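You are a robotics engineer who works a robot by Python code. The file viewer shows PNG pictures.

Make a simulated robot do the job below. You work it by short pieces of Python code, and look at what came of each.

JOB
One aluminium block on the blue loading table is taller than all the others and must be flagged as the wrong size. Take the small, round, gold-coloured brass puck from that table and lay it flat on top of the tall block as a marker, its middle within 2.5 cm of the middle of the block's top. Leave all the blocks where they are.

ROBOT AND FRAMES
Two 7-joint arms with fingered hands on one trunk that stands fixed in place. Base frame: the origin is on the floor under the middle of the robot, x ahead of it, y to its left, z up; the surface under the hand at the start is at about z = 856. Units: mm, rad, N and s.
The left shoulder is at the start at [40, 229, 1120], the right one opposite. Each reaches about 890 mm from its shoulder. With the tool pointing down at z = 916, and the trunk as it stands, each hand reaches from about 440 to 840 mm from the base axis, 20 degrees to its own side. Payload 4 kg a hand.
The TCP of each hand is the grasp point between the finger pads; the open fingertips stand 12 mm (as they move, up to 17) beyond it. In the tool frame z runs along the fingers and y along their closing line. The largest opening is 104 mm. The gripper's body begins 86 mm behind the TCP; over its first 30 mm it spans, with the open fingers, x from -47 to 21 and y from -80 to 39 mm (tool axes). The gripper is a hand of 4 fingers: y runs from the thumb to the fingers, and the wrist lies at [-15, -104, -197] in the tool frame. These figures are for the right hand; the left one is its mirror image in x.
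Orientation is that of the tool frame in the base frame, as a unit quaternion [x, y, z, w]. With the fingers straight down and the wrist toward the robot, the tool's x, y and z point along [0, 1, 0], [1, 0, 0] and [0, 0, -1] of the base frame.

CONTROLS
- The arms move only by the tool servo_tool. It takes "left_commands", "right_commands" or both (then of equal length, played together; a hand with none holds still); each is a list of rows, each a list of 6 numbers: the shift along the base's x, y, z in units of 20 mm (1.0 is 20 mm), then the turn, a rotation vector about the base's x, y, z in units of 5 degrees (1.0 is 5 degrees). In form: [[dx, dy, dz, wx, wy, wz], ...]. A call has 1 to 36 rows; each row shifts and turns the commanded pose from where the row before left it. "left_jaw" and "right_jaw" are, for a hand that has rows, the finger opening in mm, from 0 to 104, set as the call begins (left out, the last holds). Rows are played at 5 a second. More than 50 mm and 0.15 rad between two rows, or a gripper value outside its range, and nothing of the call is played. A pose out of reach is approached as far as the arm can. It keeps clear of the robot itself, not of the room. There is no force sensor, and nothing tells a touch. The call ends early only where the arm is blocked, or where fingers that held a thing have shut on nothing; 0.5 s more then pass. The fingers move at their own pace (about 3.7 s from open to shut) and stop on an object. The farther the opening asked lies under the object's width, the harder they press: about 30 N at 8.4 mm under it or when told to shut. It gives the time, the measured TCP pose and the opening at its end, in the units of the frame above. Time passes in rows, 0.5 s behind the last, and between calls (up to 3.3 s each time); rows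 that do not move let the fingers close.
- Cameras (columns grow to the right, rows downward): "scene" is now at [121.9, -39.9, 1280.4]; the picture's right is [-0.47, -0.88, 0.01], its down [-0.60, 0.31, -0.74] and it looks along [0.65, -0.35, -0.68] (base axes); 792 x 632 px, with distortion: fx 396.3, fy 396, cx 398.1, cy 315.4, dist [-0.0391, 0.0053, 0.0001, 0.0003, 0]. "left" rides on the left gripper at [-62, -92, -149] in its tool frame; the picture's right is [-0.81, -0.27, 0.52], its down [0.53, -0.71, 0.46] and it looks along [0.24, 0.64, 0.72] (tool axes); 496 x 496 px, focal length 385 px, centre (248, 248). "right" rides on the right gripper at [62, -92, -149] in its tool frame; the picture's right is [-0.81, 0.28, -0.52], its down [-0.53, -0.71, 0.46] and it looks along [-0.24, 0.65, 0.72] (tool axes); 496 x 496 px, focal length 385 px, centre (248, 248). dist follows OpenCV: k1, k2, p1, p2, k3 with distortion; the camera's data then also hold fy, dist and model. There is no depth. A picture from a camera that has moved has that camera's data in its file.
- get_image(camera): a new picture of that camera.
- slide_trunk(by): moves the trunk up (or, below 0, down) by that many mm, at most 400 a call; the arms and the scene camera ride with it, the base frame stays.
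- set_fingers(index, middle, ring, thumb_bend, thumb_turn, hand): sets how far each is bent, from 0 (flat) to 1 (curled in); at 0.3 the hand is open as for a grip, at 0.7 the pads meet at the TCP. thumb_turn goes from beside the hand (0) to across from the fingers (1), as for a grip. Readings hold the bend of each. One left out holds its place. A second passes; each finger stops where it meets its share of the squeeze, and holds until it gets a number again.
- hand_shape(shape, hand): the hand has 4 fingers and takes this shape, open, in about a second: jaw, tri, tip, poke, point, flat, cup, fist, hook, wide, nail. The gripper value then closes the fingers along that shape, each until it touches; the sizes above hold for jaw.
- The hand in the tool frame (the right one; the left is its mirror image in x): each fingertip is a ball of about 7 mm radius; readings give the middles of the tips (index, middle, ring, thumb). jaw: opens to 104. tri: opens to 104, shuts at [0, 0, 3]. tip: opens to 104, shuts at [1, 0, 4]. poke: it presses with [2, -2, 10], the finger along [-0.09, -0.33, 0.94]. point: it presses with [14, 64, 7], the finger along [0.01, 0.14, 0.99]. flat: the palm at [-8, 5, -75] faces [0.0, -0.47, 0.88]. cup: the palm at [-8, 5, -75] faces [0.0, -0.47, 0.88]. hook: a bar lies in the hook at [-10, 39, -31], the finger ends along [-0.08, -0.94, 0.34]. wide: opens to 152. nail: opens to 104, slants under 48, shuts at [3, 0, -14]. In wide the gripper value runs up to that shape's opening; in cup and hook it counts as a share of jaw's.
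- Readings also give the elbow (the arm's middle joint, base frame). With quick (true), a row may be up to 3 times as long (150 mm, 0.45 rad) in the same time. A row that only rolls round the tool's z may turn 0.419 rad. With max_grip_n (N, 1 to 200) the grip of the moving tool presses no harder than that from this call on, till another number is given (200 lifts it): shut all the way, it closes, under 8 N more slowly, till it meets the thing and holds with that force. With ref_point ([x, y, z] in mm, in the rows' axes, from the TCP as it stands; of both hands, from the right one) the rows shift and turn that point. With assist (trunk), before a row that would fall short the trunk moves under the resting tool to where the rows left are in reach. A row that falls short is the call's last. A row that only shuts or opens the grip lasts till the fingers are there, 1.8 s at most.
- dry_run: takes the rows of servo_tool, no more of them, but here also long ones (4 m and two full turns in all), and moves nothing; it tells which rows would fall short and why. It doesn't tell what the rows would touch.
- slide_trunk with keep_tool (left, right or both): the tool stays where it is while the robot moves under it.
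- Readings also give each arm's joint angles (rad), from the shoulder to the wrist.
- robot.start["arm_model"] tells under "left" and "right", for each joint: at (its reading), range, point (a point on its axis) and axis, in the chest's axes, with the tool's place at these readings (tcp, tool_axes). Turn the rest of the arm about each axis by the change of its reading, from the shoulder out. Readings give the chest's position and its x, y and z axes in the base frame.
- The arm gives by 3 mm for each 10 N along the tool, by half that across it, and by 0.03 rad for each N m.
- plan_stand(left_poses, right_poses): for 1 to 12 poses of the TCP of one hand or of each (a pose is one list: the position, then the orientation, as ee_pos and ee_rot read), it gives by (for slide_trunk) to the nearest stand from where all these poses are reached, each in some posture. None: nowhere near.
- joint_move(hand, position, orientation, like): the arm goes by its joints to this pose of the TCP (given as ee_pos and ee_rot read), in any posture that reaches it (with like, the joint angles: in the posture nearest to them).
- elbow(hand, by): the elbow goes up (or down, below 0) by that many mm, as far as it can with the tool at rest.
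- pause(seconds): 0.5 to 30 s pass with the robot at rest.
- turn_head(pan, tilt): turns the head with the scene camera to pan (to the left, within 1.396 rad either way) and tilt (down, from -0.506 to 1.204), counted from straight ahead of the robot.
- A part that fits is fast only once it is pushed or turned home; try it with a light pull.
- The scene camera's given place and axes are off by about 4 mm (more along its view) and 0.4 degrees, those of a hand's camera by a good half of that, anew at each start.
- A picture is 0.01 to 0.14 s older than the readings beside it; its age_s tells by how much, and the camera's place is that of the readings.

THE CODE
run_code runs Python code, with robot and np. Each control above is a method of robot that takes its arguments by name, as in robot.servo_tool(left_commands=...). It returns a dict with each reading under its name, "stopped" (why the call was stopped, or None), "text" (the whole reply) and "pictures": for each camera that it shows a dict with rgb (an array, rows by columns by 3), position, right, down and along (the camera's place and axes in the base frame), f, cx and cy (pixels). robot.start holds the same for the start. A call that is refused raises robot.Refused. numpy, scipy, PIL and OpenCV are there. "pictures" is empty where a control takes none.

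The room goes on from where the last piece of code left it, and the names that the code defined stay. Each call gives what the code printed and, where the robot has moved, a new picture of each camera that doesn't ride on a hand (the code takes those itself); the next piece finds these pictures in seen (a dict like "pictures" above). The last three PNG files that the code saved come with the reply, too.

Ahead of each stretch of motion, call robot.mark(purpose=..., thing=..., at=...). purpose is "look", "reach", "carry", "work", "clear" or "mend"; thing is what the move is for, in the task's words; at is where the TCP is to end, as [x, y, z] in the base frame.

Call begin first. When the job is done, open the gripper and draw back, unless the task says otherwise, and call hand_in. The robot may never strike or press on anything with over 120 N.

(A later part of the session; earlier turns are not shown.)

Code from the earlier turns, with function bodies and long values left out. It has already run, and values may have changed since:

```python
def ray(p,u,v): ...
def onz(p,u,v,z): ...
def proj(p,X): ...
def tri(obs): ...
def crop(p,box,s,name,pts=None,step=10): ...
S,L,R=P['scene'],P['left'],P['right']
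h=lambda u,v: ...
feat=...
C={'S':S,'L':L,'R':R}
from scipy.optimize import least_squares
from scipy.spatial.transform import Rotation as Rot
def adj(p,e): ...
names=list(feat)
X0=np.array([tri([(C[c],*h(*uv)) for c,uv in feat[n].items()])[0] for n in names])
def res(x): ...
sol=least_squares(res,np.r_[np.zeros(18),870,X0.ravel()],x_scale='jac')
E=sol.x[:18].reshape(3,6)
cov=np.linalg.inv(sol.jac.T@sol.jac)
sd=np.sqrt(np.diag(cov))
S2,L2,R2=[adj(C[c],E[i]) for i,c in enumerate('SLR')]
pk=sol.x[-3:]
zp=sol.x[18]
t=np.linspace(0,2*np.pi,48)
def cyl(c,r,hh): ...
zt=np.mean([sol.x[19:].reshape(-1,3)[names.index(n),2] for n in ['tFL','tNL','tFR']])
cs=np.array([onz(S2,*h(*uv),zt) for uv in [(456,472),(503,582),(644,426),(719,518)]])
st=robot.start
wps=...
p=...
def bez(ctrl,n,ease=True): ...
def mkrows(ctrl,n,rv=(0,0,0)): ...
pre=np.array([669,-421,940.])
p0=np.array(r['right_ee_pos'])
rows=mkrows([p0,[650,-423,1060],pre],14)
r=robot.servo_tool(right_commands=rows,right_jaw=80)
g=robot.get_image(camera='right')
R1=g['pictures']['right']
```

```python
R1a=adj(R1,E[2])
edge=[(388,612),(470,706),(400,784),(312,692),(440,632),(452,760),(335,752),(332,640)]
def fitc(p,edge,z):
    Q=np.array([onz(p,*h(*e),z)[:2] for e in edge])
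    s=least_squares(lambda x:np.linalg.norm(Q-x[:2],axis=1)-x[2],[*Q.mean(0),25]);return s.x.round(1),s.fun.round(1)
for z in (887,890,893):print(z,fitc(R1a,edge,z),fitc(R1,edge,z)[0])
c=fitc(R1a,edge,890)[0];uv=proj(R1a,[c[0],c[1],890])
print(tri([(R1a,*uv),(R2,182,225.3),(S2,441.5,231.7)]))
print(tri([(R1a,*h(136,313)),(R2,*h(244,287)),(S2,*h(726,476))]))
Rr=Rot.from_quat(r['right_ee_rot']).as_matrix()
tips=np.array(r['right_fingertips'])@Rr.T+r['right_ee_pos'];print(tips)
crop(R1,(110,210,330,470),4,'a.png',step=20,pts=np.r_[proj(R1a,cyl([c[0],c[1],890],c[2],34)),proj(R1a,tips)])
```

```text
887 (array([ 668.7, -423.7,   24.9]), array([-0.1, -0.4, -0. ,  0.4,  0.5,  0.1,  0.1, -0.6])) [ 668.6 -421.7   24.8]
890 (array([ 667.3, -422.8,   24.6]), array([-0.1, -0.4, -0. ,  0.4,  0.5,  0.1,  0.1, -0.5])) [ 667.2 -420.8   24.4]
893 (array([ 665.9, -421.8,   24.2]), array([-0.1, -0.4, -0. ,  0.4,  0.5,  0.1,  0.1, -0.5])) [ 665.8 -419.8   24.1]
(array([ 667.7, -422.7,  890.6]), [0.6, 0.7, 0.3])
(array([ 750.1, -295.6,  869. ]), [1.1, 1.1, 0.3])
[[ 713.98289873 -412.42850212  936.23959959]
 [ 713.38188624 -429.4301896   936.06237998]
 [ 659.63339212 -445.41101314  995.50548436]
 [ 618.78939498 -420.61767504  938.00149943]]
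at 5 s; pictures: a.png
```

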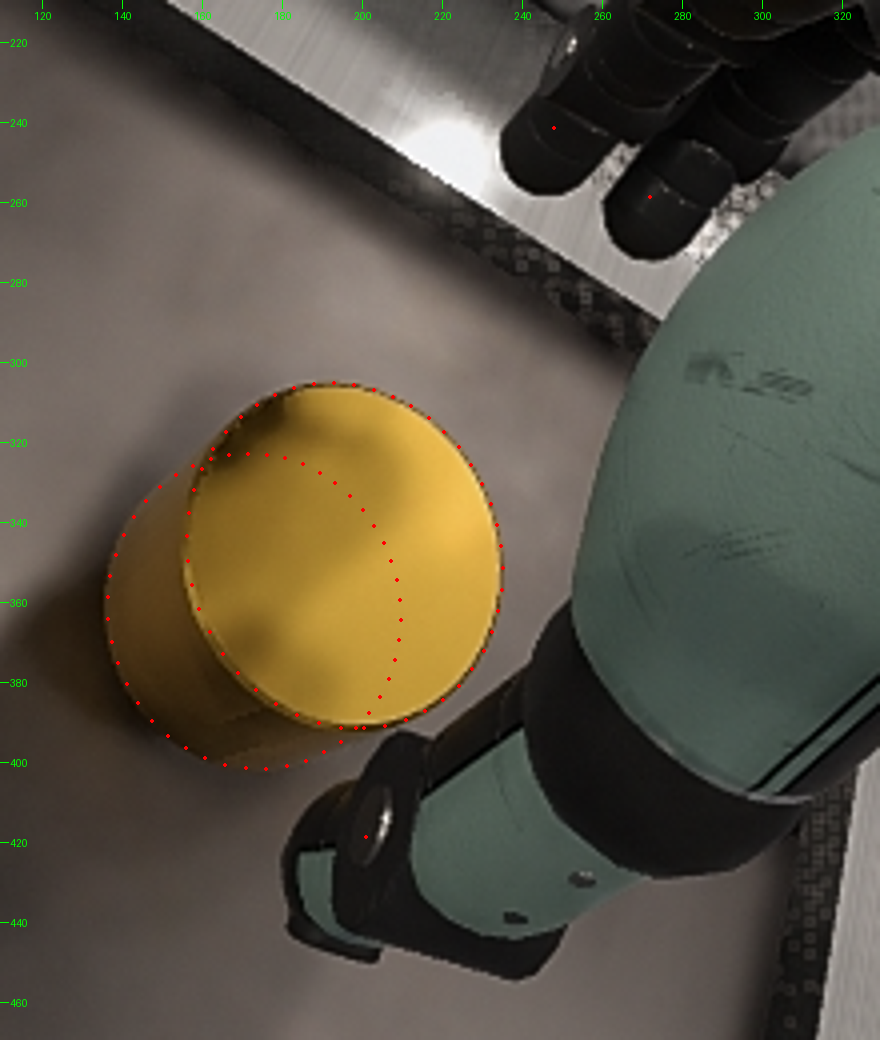

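```python
def show(r):
    print(r['stopped'])
    for k in ['time','right_ee_pos','right_ee_rot','right_grip_width','right_bend','right_fingertips','right_joint angles','right_elbow','chest position']:print(k,r[k])
p=np.array(r['right_ee_pos']);gp=np.array([667.5,-422.3,876])
robot.mark(purpose='reach',thing='brass puck',at=[float(v) for v in gp])
r=robot.servo_tool(right_commands=mkrows([p,gp],6));show(r)
if r['stopped'] is None and np.linalg.norm(np.array(r['right_ee_pos'])-gp)<3.5:
    r=robot.servo_tool(right_commands=[[0]*6],right_jaw=0);print(r['text'])
R3=robot.get_image(camera='right')['pictures']['right']
crop(R3,(0,0,496,496),2,'a.png',step=40,pts=proj(adj(R3,E[2]),cyl([667.3,-422.8,890],24.6,34)))
S3=robot.get_image(camera='scene')['pictures']['scene']
crop(S3,(390,160,510,280),7,'b.png')
```

```text
None
time 6.4
right_ee_pos [668.8, -420.9, 899.0]
right_ee_rot [0.707, 0.707, -0.012, -0.011]
right_grip_width 81.3
right_bend [0.39, 0.39, 0.95, 0.38, 0.99]
right_fingertips [[8.4, 47.4, 3.9], [-8.6, 46.8, 4.2], [-25.0, -7.2, -54.9], [-1.4, -52.0, 2.5]]
right_joint angles [0.976, 0.824, -0.576, 1.323, 0.909, -1.328, 0.187]
right_elbow [260.4, -471.2, 1006.5]
chest position [12.3, 2.2, 1120.1]
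at 6 s; pictures: scene, a.png, b.png
```

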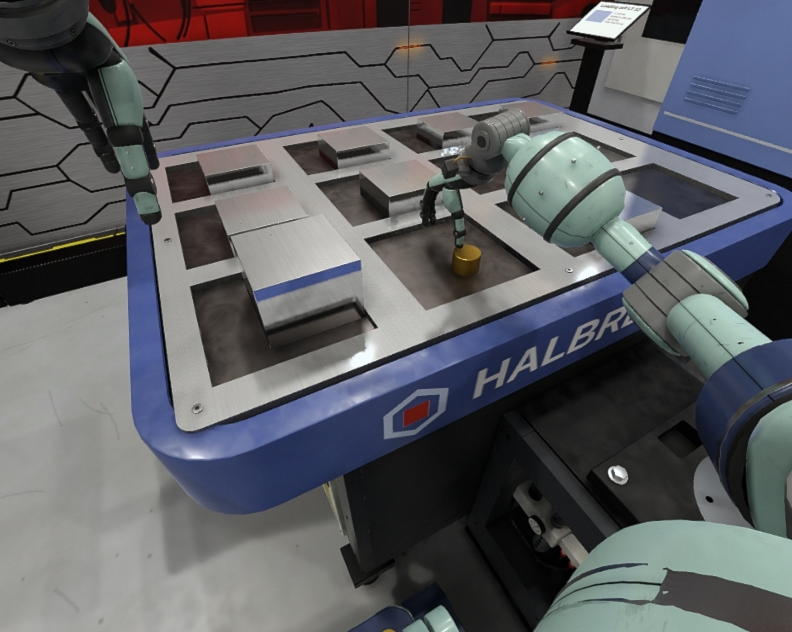

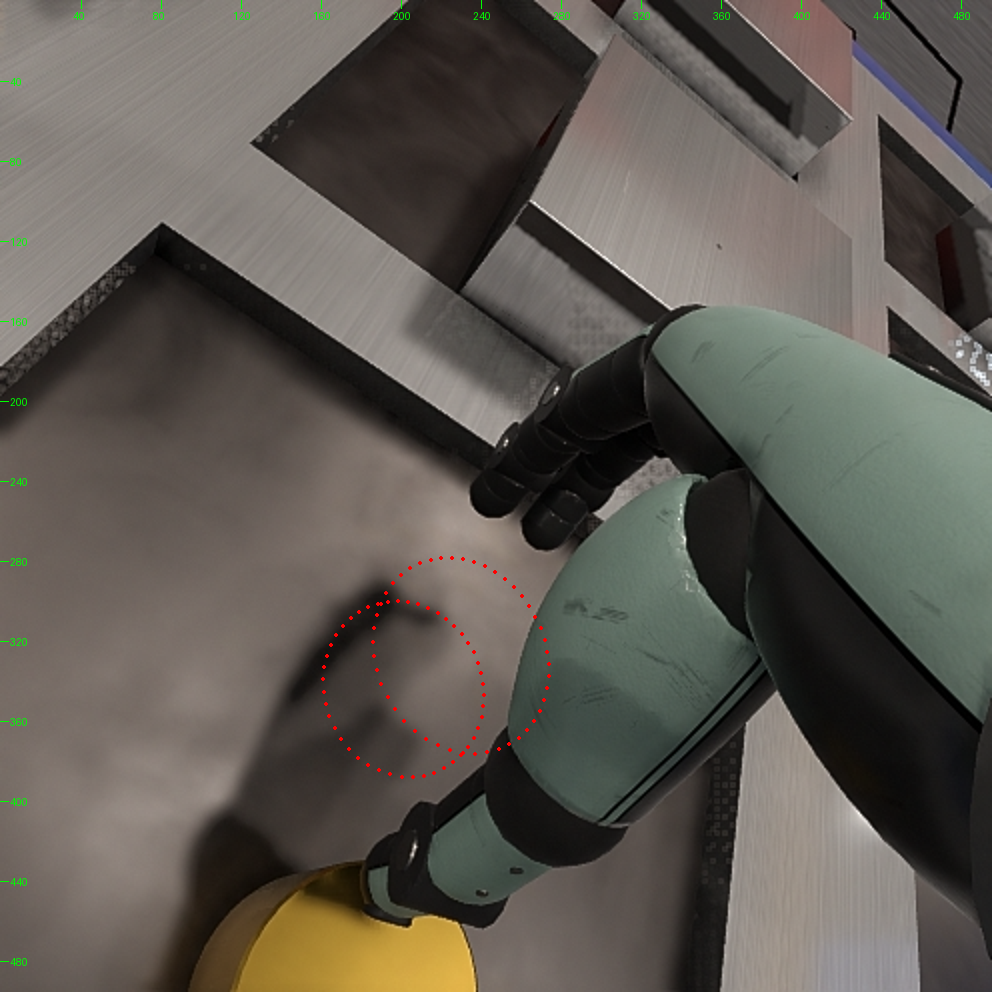

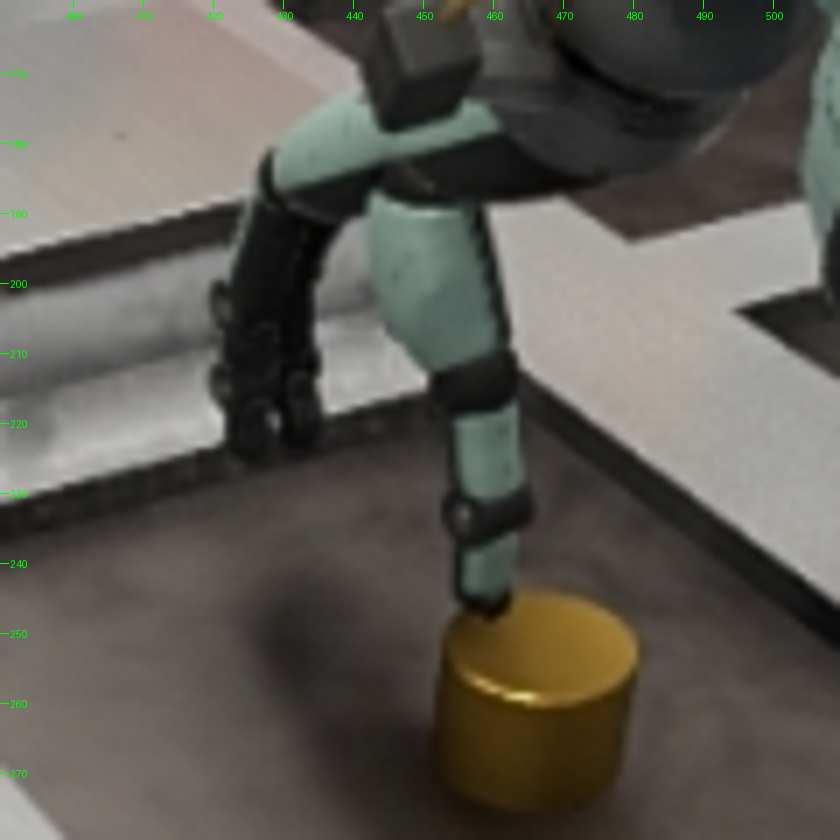

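```python
print(r['text'])
R3a=adj(R3,E[2]);S3a=adj(S3,E[0])
edge3=[(236,985),(246,940),(272,900),(310,873),(350,863),(465,930),(476,980)]
print(fitc(R3a,edge3,890))
print(onz(S3a,390+541/7-.5,160+647/7-.5,890))
print(onz(R3a,*h(162,222),869))
d=robot.dry_run(right_commands=[[0]*6]);print(d['text'])
Rr=Rot.from_quat(r['right_ee_rot']).as_matrix()
print(np.array(r['right_fingertips'])@Rr.T+r['right_ee_pos'])
```

```text
time: 6.4
left_ee_pos: [520.4, 2.0, 1134.9]
left_ee_rot: [0.707, 0.707, 0.001, 0.0]
left_grip_width: 103.8
left_shape: jaw
left_bend: [0.3, 0.3, 0.3, 0.3, 0.97]
left_fingertips: [[-5.6, 58.1, 2.7], [11.0, 58.6, 3.8], [27.9, 60.3, 0.2], [0.2, -59.2, 1.6]]
left_joint angles: [2.033, 0.346, -1.477, 1.74, -1.749, 1.628, -1.761]
left_elbow: [339.4, 317.5, 1273.3]
right_ee_pos: [668.8, -420.9, 899.0]
right_ee_rot: [0.707, 0.707, -0.012, -0.011]
right_grip_width: 81.3
right_shape: tri
right_bend: [0.39, 0.39, 0.95, 0.38, 0.99]
right_fingertips: [[8.4, 47.4, 3.9], [-8.6, 46.8, 4.2], [-25.0, -7.2, -54.9], [-1.4, -52.0, 2.5]]
right_joint angles: [0.976, 0.824, -0.576, 1.323, 0.909, -1.328, 0.187]
right_elbow: [260.4, -471.2, 1006.5]
right joints allow a turn about the tool's z of: [1.92, -1.047]
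trunk travel left (down, up): [-326.0, 181.0]
chest position: [12.3, 2.2, 1120.1]
chest axes: [[0.9999, 0.0002, -0.0107], [-0.0002, 1.0, -0.0024], [0.0107, 0.0024, 0.9999]]
head pan, tilt: [-0.49, 0.731]
(array([ 592.1, -427.6,   24.9]), array([-0.8,  0.5,  0.8,  0.1, -0.8,  0.2,  0. ]))
[ 592.07904002 -426.56192287  890.        ]
[ 748.98953243 -294.98085306  869.        ]
every row is in reach
right fingertips at the last pose, as now bent (base frame): [[715.0, -414.0, 871.0], [715.0, -432.0, 871.0], [661.0, -448.0, 931.0], [616.0, -424.0, 874.0]]
[[ 716.04789077 -412.50661344  893.5485892 ]
 [ 715.43884224 -429.50700686  893.29230102]
 [ 663.38990783 -445.82217792  954.1404203 ]
 [ 616.74623321 -422.30233769  898.1945113 ]]
at 6 s; pictures: scene
```

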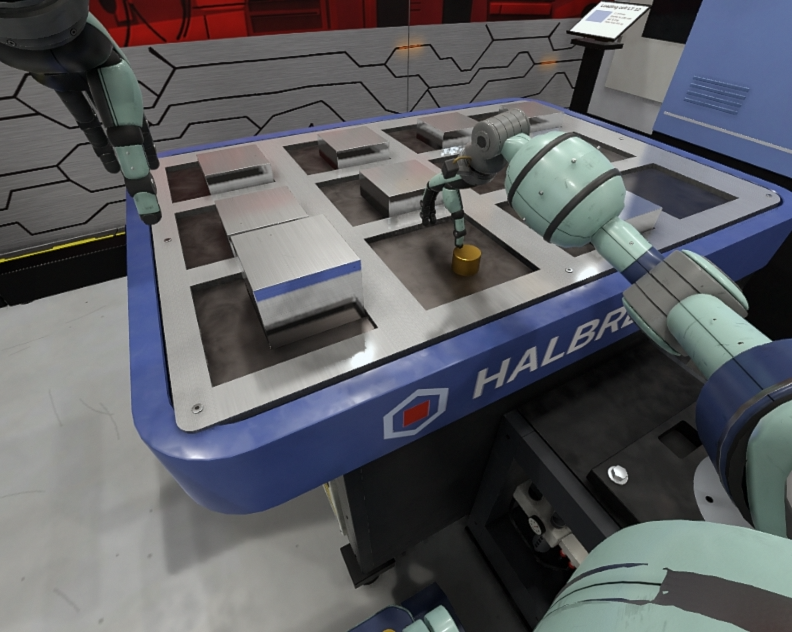

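```python
cmd=gp.copy()
tgt=np.array([592.3,-427,920.])
robot.mark(purpose='mend',thing='brass puck',at=[float(v) for v in tgt])
pts=np.array([cmd,cmd+[0,0,14],cmd+[0,0,29],cmd+[-3,0,42],[649,-423.5,925],[627,-425,927],[607,-426,926],[595,-426.8,923],tgt])
rows=[[float(v) for v in d/20]+[0,0,0] for d in np.diff(pts,axis=0)]
r=robot.servo_tool(right_commands=rows);show(r);cmd=tgt.copy()
R4=robot.get_image(camera='right')['pictures']['right'];R4a=adj(R4,E[2])
crop(R4,(0,0,496,496),2,'a.png',step=40,pts=proj(R4a,cyl([592.1,-427.4,890],24.6,34)))
```

```text
None
time 8.3
right_ee_pos [593.3, -428.4, 921.0]
right_ee_rot [0.706, 0.708, -0.003, 0.001]
right_grip_width 79.1
right_bend [0.39, 0.39, 0.95, 0.4, 0.99]
right_fingertips [[8.4, 47.4, 3.9], [-8.6, 46.8, 4.2], [-25.0, -7.2, -54.9], [-0.2, -48.5, 3.2]]
right_joint angles [0.78, 1.045, -0.459, 1.696, 0.998, -1.365, 0.339]
right_elbow [187.6, -519.2, 1006.5]
chest position [14.9, -0.1, 1120.0]
at 8 s; pictures: scene, a.png
```

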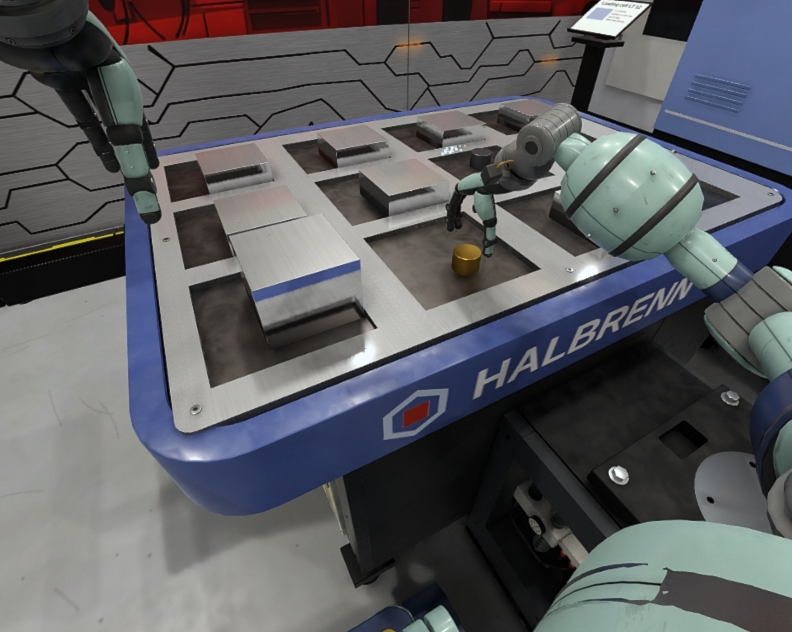

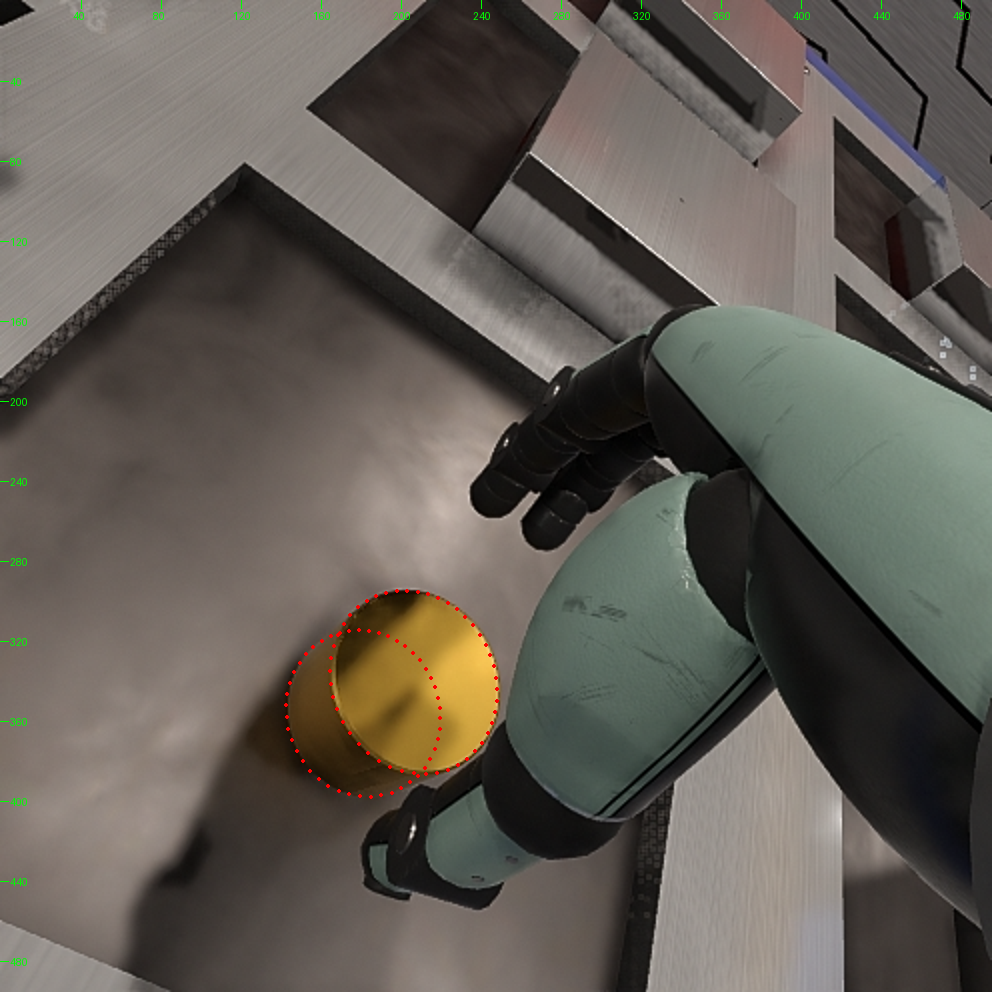

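```python
p=np.array(r['right_ee_pos']);gp=np.array([592.5,-427.3,876.5])
robot.mark(purpose='reach',thing='brass puck',at=[float(v) for v in gp])
r=robot.servo_tool(right_commands=mkrows([p,gp],5));show(r);cmd=cmd+gp-p
R5=robot.get_image(camera='right')['pictures']['right'];R5a=adj(R5,E[2])
crop(R5,(0,0,496,496),2,'a.png',step=40,pts=proj(R5a,cyl([592.1,-427.4,890],24.6,34)))
```

```text
None
time 9.6
right_ee_pos [591.5, -425.1, 874.6]
right_ee_rot [0.706, 0.708, -0.003, 0.0]
right_grip_width 79.1
right_bend [0.39, 0.39, 0.95, 0.4, 0.99]
right_fingertips [[8.4, 47.4, 3.9], [-8.6, 46.8, 4.2], [-25.0, -7.2, -54.9], [-0.2, -48.5, 3.2]]
right_joint angles [0.684, 1.04, -0.468, 1.689, 0.96, -1.269, 0.349]
right_elbow [178.9, -520.1, 994.9]
chest position [14.8, -0.1, 1120.0]
at 10 s; pictures: scene, a.png
```

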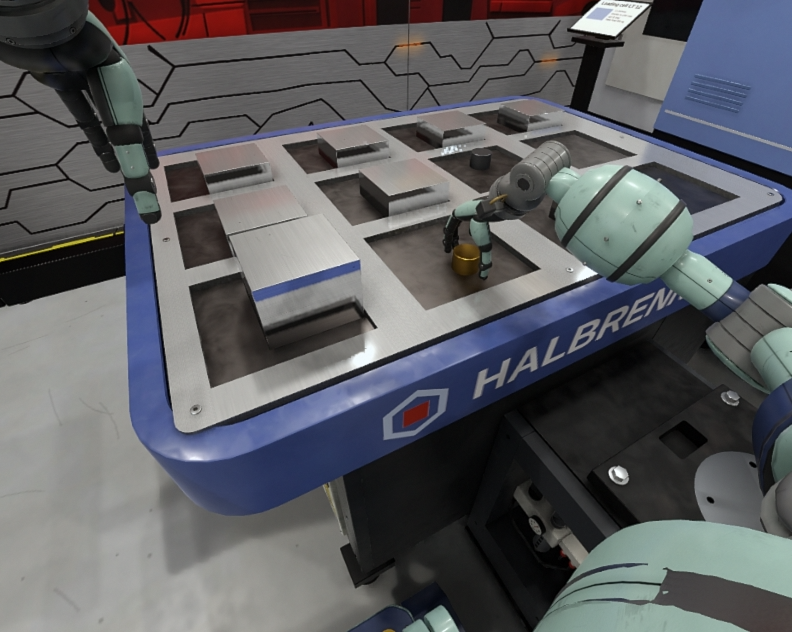

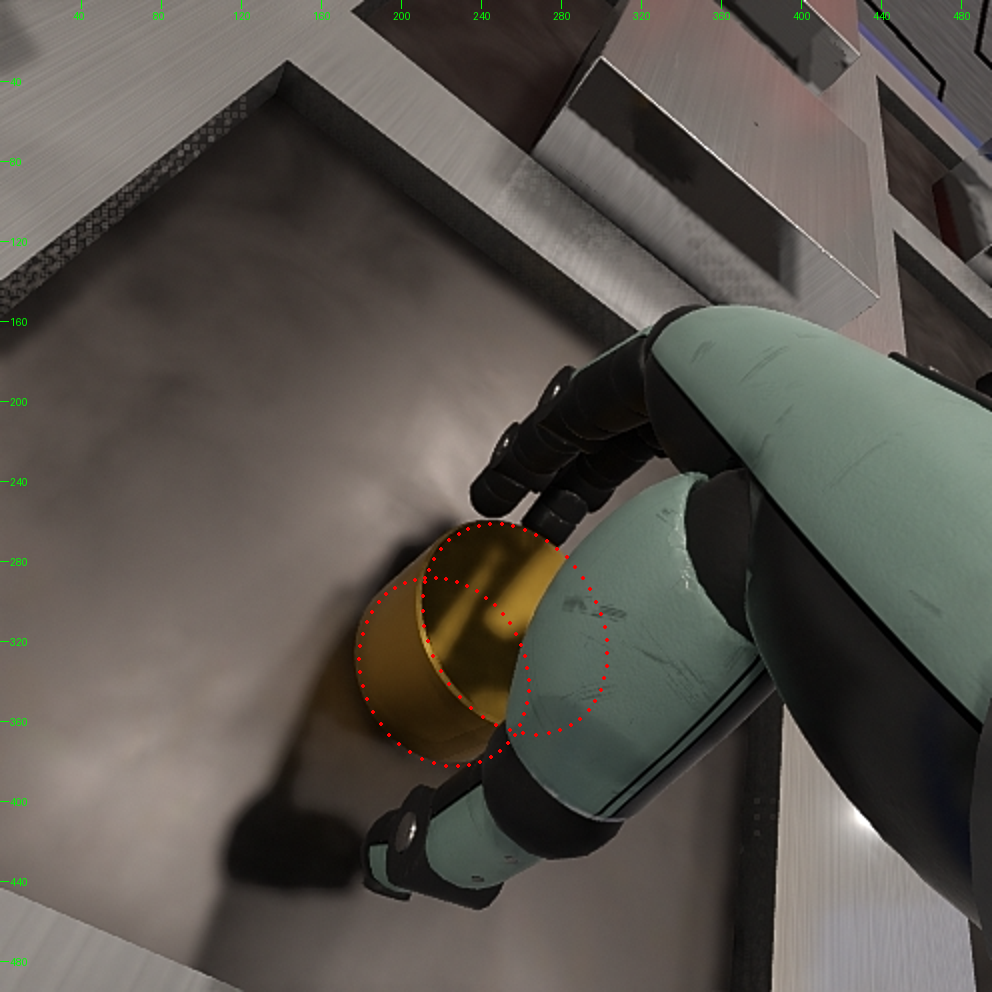

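```python
r=robot.servo_tool(right_commands=[[0]*6],right_jaw=0);print(r['text'])
R6=robot.get_image(camera='right')['pictures']['right'];R6a=adj(R6,E[2])
crop(R6,(0,0,496,496),2,'a.png',step=40,pts=proj(R6a,cyl([592.1,-427.4,890],24.6,34)))
```

```text
time: 11.7
left_ee_pos: [523.6, -2.0, 1133.7]
left_ee_rot: [0.707, 0.707, 0.001, -0.001]
left_grip_width: 103.8
left_shape: jaw
left_bend: [0.3, 0.3, 0.3, 0.3, 0.97]
left_fingertips: [[-5.6, 58.1, 2.7], [11.0, 58.6, 3.8], [27.9, 60.3, 0.2], [0.2, -59.2, 1.6]]
left_joint angles: [2.035, 0.346, -1.477, 1.74, -1.749, 1.63, -1.761]
left_elbow: [339.4, 317.5, 1273.3]
right_ee_pos: [591.8, -425.3, 874.8]
right_ee_rot: [0.707, 0.707, -0.003, 0.0]
right_grip_width: 38.7
right_shape: tri
right_bend: [0.53, 0.53, 0.98, 0.55, 1.0]
right_fingertips: [[10.4, 28.0, 3.5], [-8.7, 28.7, 3.2], [-25.2, -6.8, -60.4], [1.0, -28.7, 3.9]]
right_joint angles: [0.686, 1.038, -0.468, 1.689, 0.958, -1.269, 0.349]
right_elbow: [178.9, -520.1, 994.9]
right joints allow a turn about the tool's z of: [2.793, -1.745]
trunk travel left (down, up): [-326.0, 181.0]
chest position: [14.9, -0.1, 1120.0]
chest axes: [[0.9999, 0.0002, -0.0136], [-0.0002, 1.0, 0.0001], [0.0136, -0.0001, 0.9999]]
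head pan, tilt: [-0.49, 0.731]
at 12 s; pictures: scene, a.png
```

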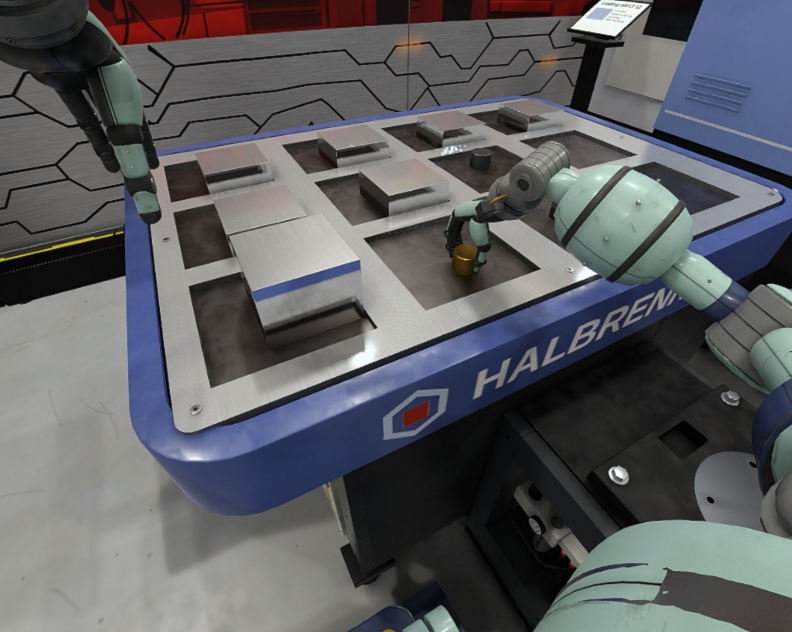

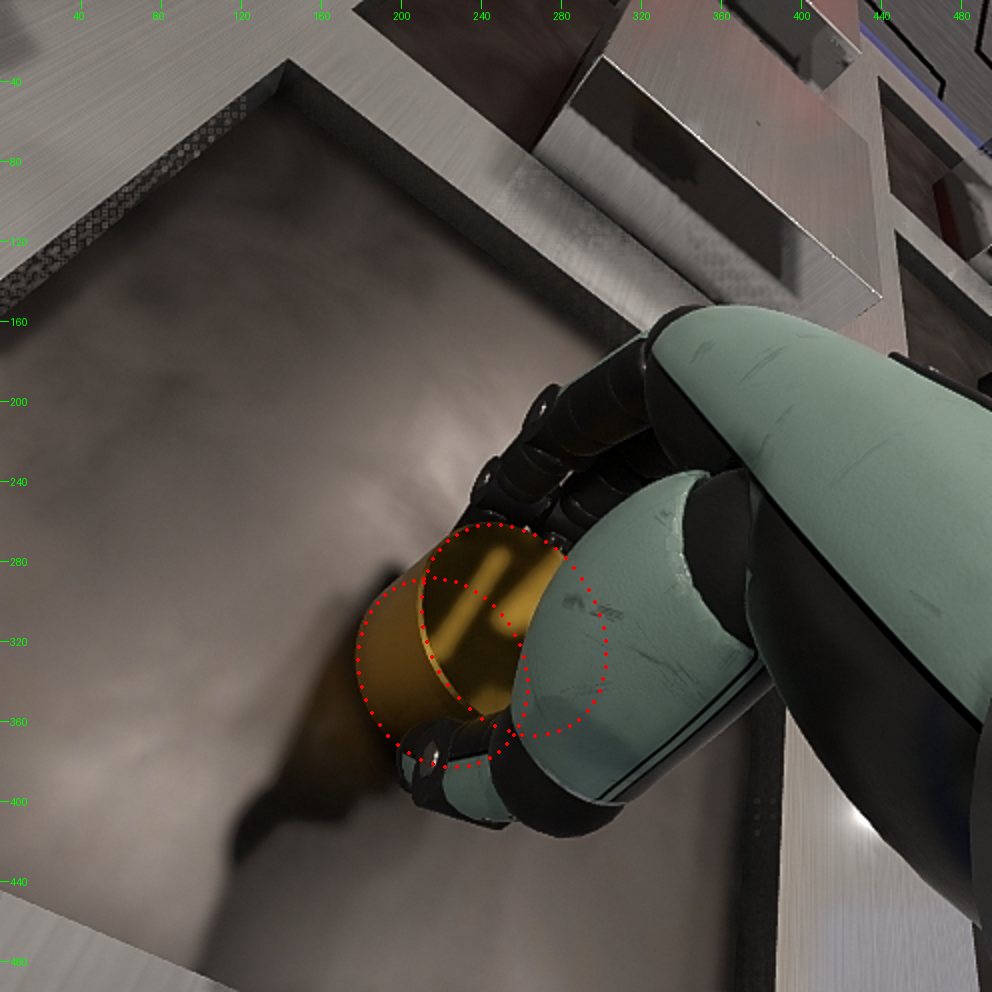

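```python
pg=np.array(r['right_ee_pos']);Rg=Rot.from_quat(r['right_ee_rot']).as_matrix()
cyl_tool=(cyl([592.1,-427.0,890],24.6,34)-pg)@Rg
robot.mark(purpose='carry',thing='brass puck',at=[631,-132,983])
r=robot.servo_tool(right_commands=mkrows([pg,pg+[2,6,60]],6));show(r)
def held(r):return cyl_tool@Rot.from_quat(r['right_ee_rot']).as_matrix().T+r['right_ee_pos']
R7=robot.get_image(camera='right')['pictures']['right'];R7a=adj(R7,E[2])
crop(R7,(0,0,496,496),2,'a.png',step=40,pts=proj(R7a,held(r)))
```

```text
None
time 13.3
right_ee_pos [593.9, -420.9, 935.1]
right_ee_rot [0.706, 0.708, -0.003, 0.0]
right_grip_width 36.8
right_bend [0.54, 0.53, 1.0, 0.55, 1.0]
right_fingertips [[8.5, 28.0, 4.0], [-8.7, 28.7, 3.2], [-24.5, -4.8, -65.0], [-0.7, -27.9, 2.9]]
right_joint angles [0.819, 1.028, -0.459, 1.703, 0.995, -1.414, 0.349]
right_elbow [197.0, -515.3, 1012.5]
chest position [15.4, -0.5, 1120.0]
at 13 s; pictures: scene, a.png
```

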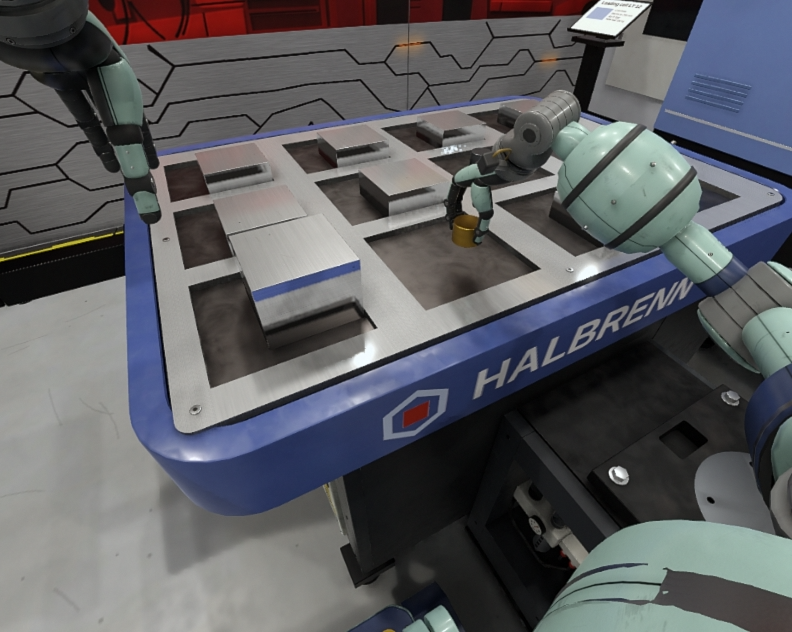

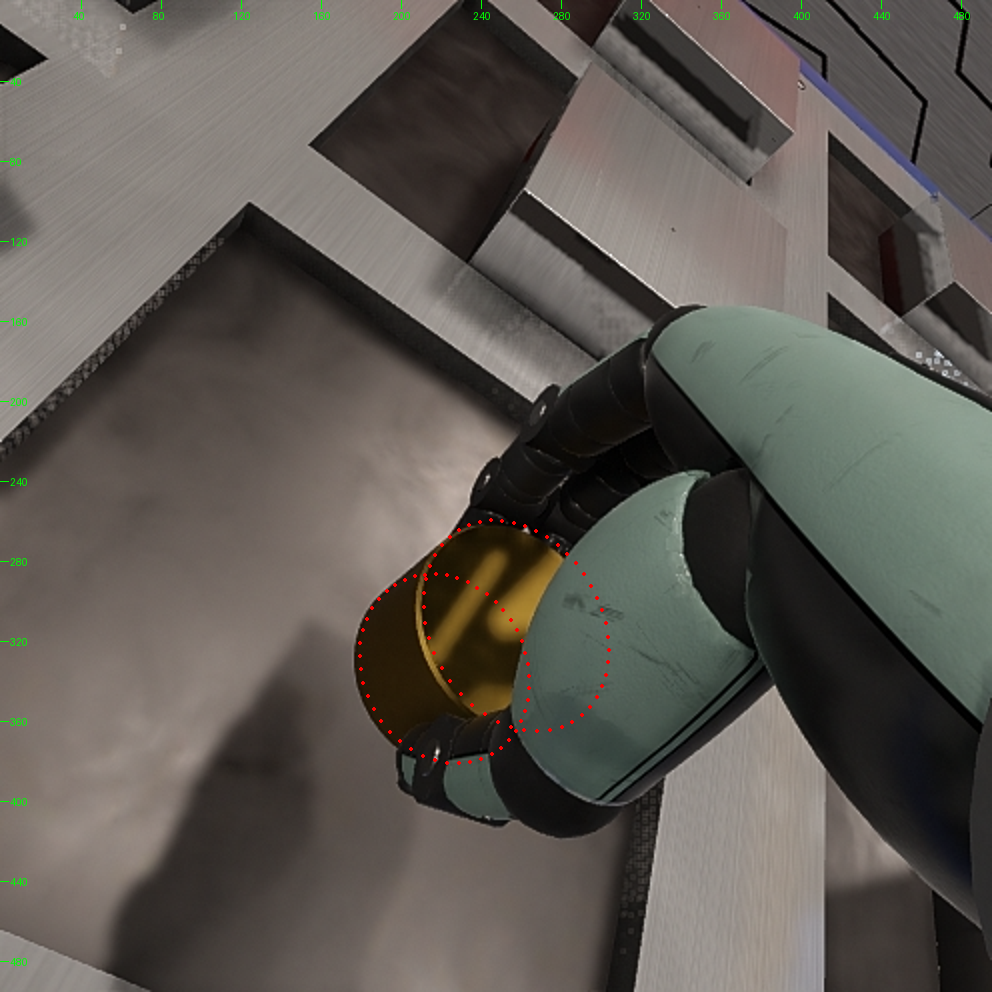

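```python
p=np.array(r['right_ee_pos'])
ctrl=[p,[597,-410,1050],[626,-180,1060],[631,-132.5,1008]]
pts,_=bez(ctrl,18);print(pts.round())
assert all(q[2]>1005 for q in pts if q[1]>-270)
rows=mkrows(ctrl,18,rv=(0,0,25))
d=robot.dry_run(right_commands=rows);print(d['text'])
if 'every row is in reach' in d['text']:
    r=robot.servo_tool(right_commands=rows);show(r)
R8=robot.get_image(camera='right')['pictures']['right'];R8a=adj(R8,E[2])
crop(R8,(0,0,496,496),2,'a.png',step=40,pts=proj(R8a,np.r_[held(r),cs]))
L8=robot.get_image(camera='left')['pictures']['left'];L8a=adj(L8,E[1])
crop(L8,(0,0,496,496),2,'b.png',step=40,pts=proj(L8a,np.r_[held(r),cs]))
S8=robot.get_image(camera='scene')['pictures']['scene'];S8a=adj(S8,E[0])
crop(S8,(210,150,380,320),6,'c.png',step=20,pts=proj(S8a,np.r_[held(r),cs]))
```

```text
[[ 594. -421.  935.]
 [ 594. -421.  938.]
 [ 594. -419.  947.]
 [ 595. -415.  960.]
 [ 596. -406.  975.]
 [ 598. -392.  991.]
 [ 601. -373. 1006.]
 [ 604. -349. 1018.]
 [ 607. -324. 1027.]
 [ 611. -296. 1033.]
 [ 615. -268. 1037.]
 [ 618. -240. 1038.]
 [ 621. -214. 1037.]
 [ 624. -190. 1034.]
 [ 627. -170. 1029.]
 [ 629. -153. 1022.]
 [ 630. -141. 1016.]
 [ 631. -135. 1010.]
 [ 631. -132. 1008.]]
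every row is in reach
right fingertips at the last pose, as now bent (base frame): [[652.0, -113.0, 1004.0], [661.0, -129.0, 1004.0], [637.0, -157.0, 1073.0], [605.0, -145.0, 1005.0]]
None
time 17.5
right_ee_pos [632.1, -133.0, 1006.8]
right_ee_rot [0.535, 0.845, -0.003, 0.003]
right_grip_width 36.6
right_bend [0.54, 0.53, 1.0, 0.55, 1.0]
right_fingertips [[8.5, 28.0, 4.0], [-8.7, 28.7, 3.2], [-25.4, -3.9, -64.9], [-0.6, -28.1, 3.7]]
right_joint angles [1.197, 0.473, -0.71, 1.635, 0.922, -1.632, 0.337]
right_elbow [342.1, -366.5, 1026.5]
chest position [16.8, 0.4, 1120.7]
at 18 s; pictures: scene, a.png, b.png, c.png
```

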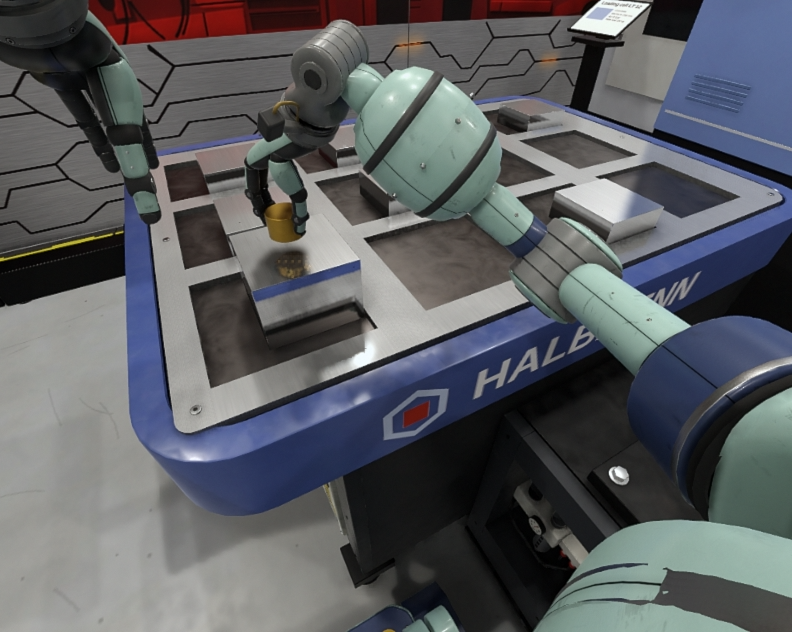

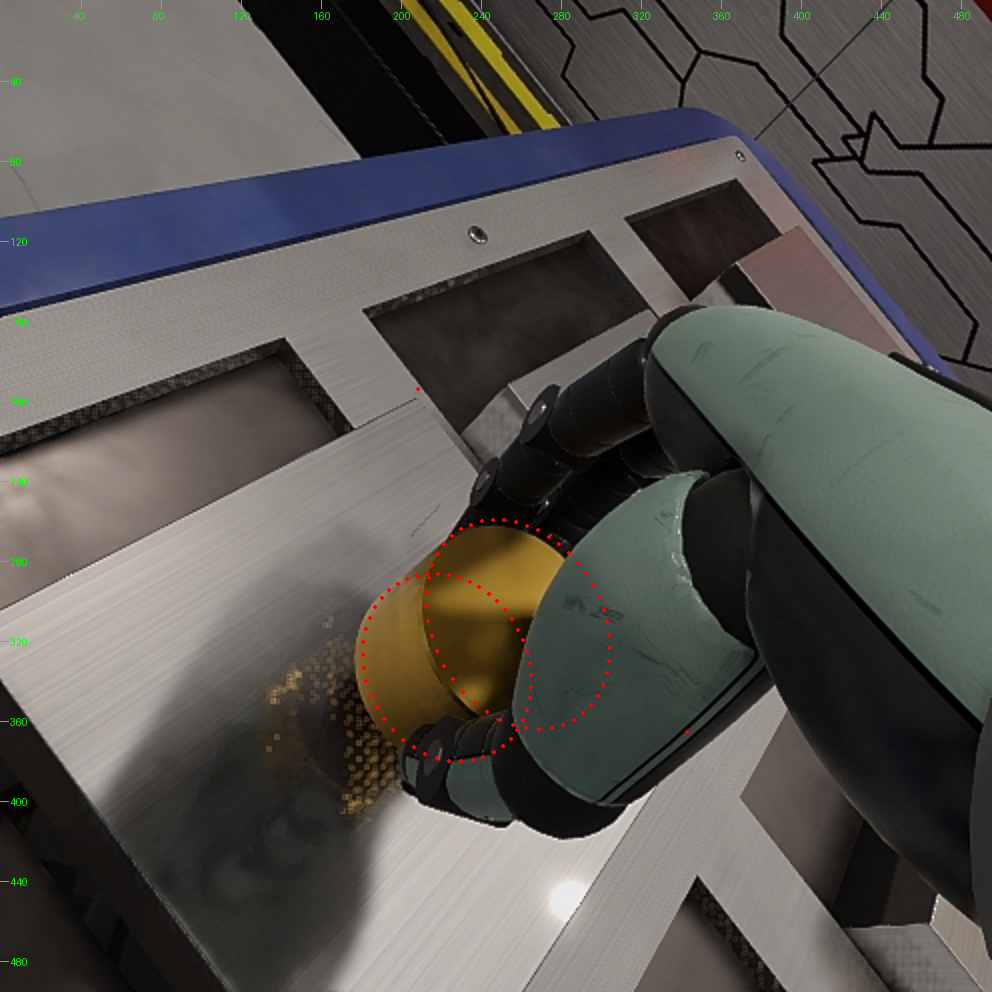

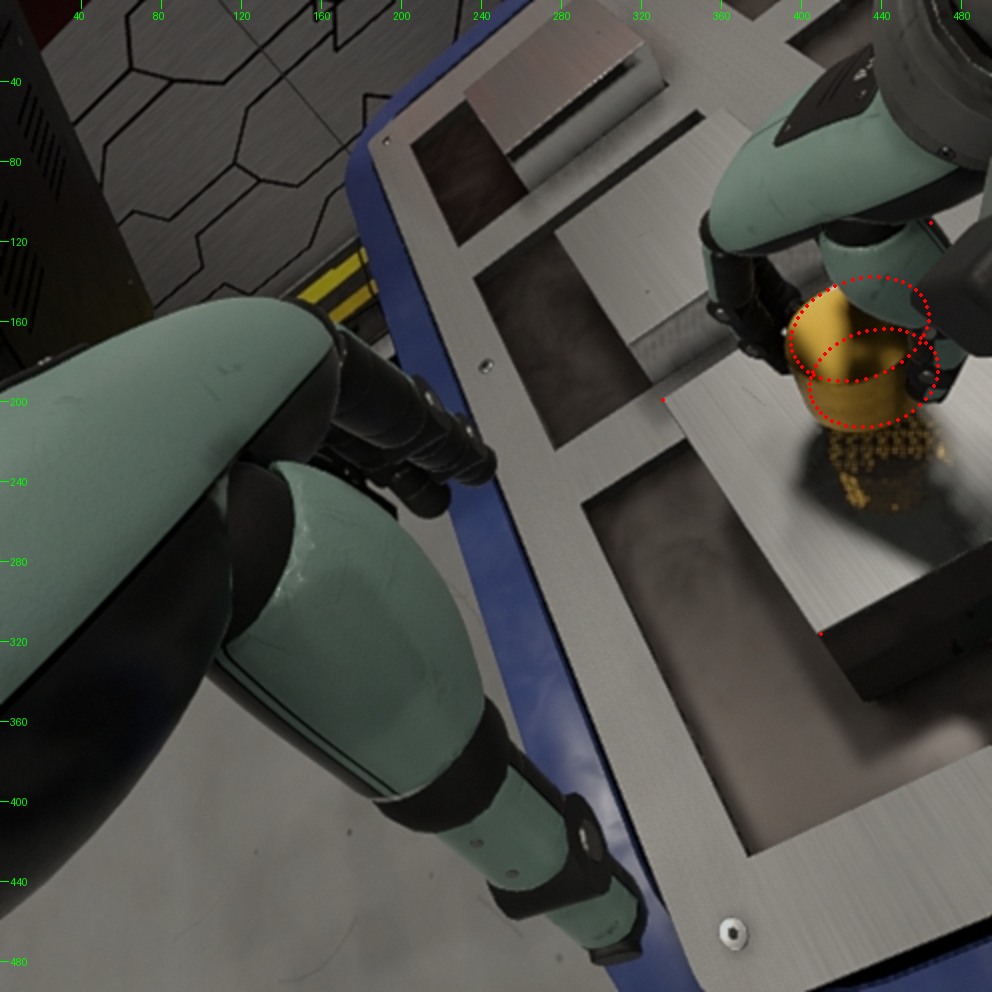

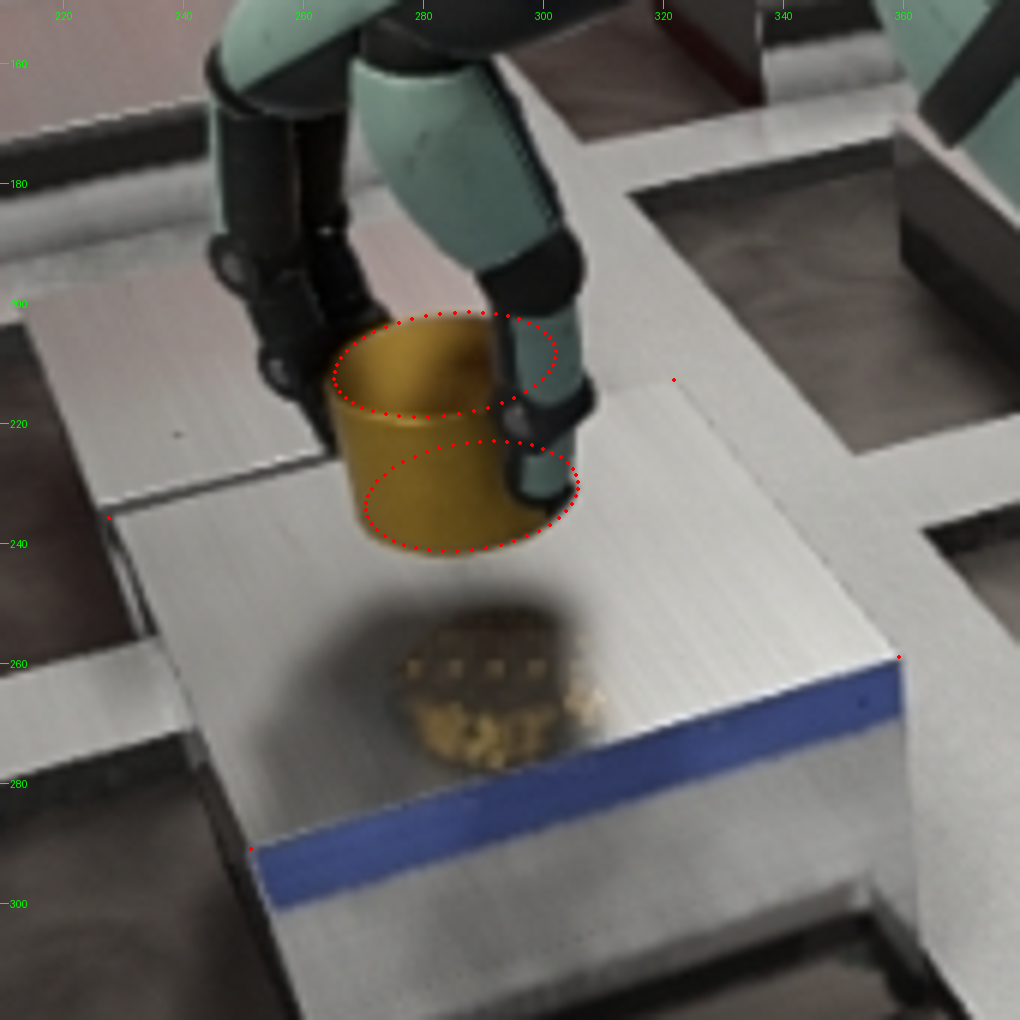

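```python
print(tri([(R8a,*h(417,398)),(L2,*h(663,402)),(S2,*h(456,472))]))
p=np.array(r['right_ee_pos']);tg=np.array([631.2,-133.3,982.0])
robot.mark(purpose='carry',thing='brass puck',at=[float(v) for v in tg])
r=robot.servo_tool(right_commands=mkrows([p,tg],6));show(r)
R9=robot.get_image(camera='right')['pictures']['right'];R9a=adj(R9,E[2])
crop(R9,(0,0,496,496),2,'a.png',step=40,pts=proj(R9a,np.r_[held(r),cs]))
S9=robot.get_image(camera='scene')['pictures']['scene'];S9a=adj(S9,E[0])
crop(S9,(210,150,380,320),6,'c.png',step=20,pts=proj(S9a,cs))
```

```text
(array([705.3, -58.7, 963.8]), [1.8, 0.3, 1.5])
None
time 19.0
right_ee_pos [629.5, -131.5, 985.5]
right_ee_rot [0.537, 0.843, -0.002, 0.004]
right_grip_width 36.7
right_bend [0.54, 0.53, 1.0, 0.55, 1.0]
right_fingertips [[8.5, 28.0, 4.0], [-8.7, 28.7, 3.2], [-25.4, -3.9, -64.9], [-0.6, -28.1, 3.7]]
right_joint angles [1.162, 0.494, -0.735, 1.656, 0.915, -1.588, 0.349]
right_elbow [334.9, -373.9, 1015.2]
chest position [14.4, -0.8, 1118.5]
at 19 s; pictures: scene, a.png, c.png
```

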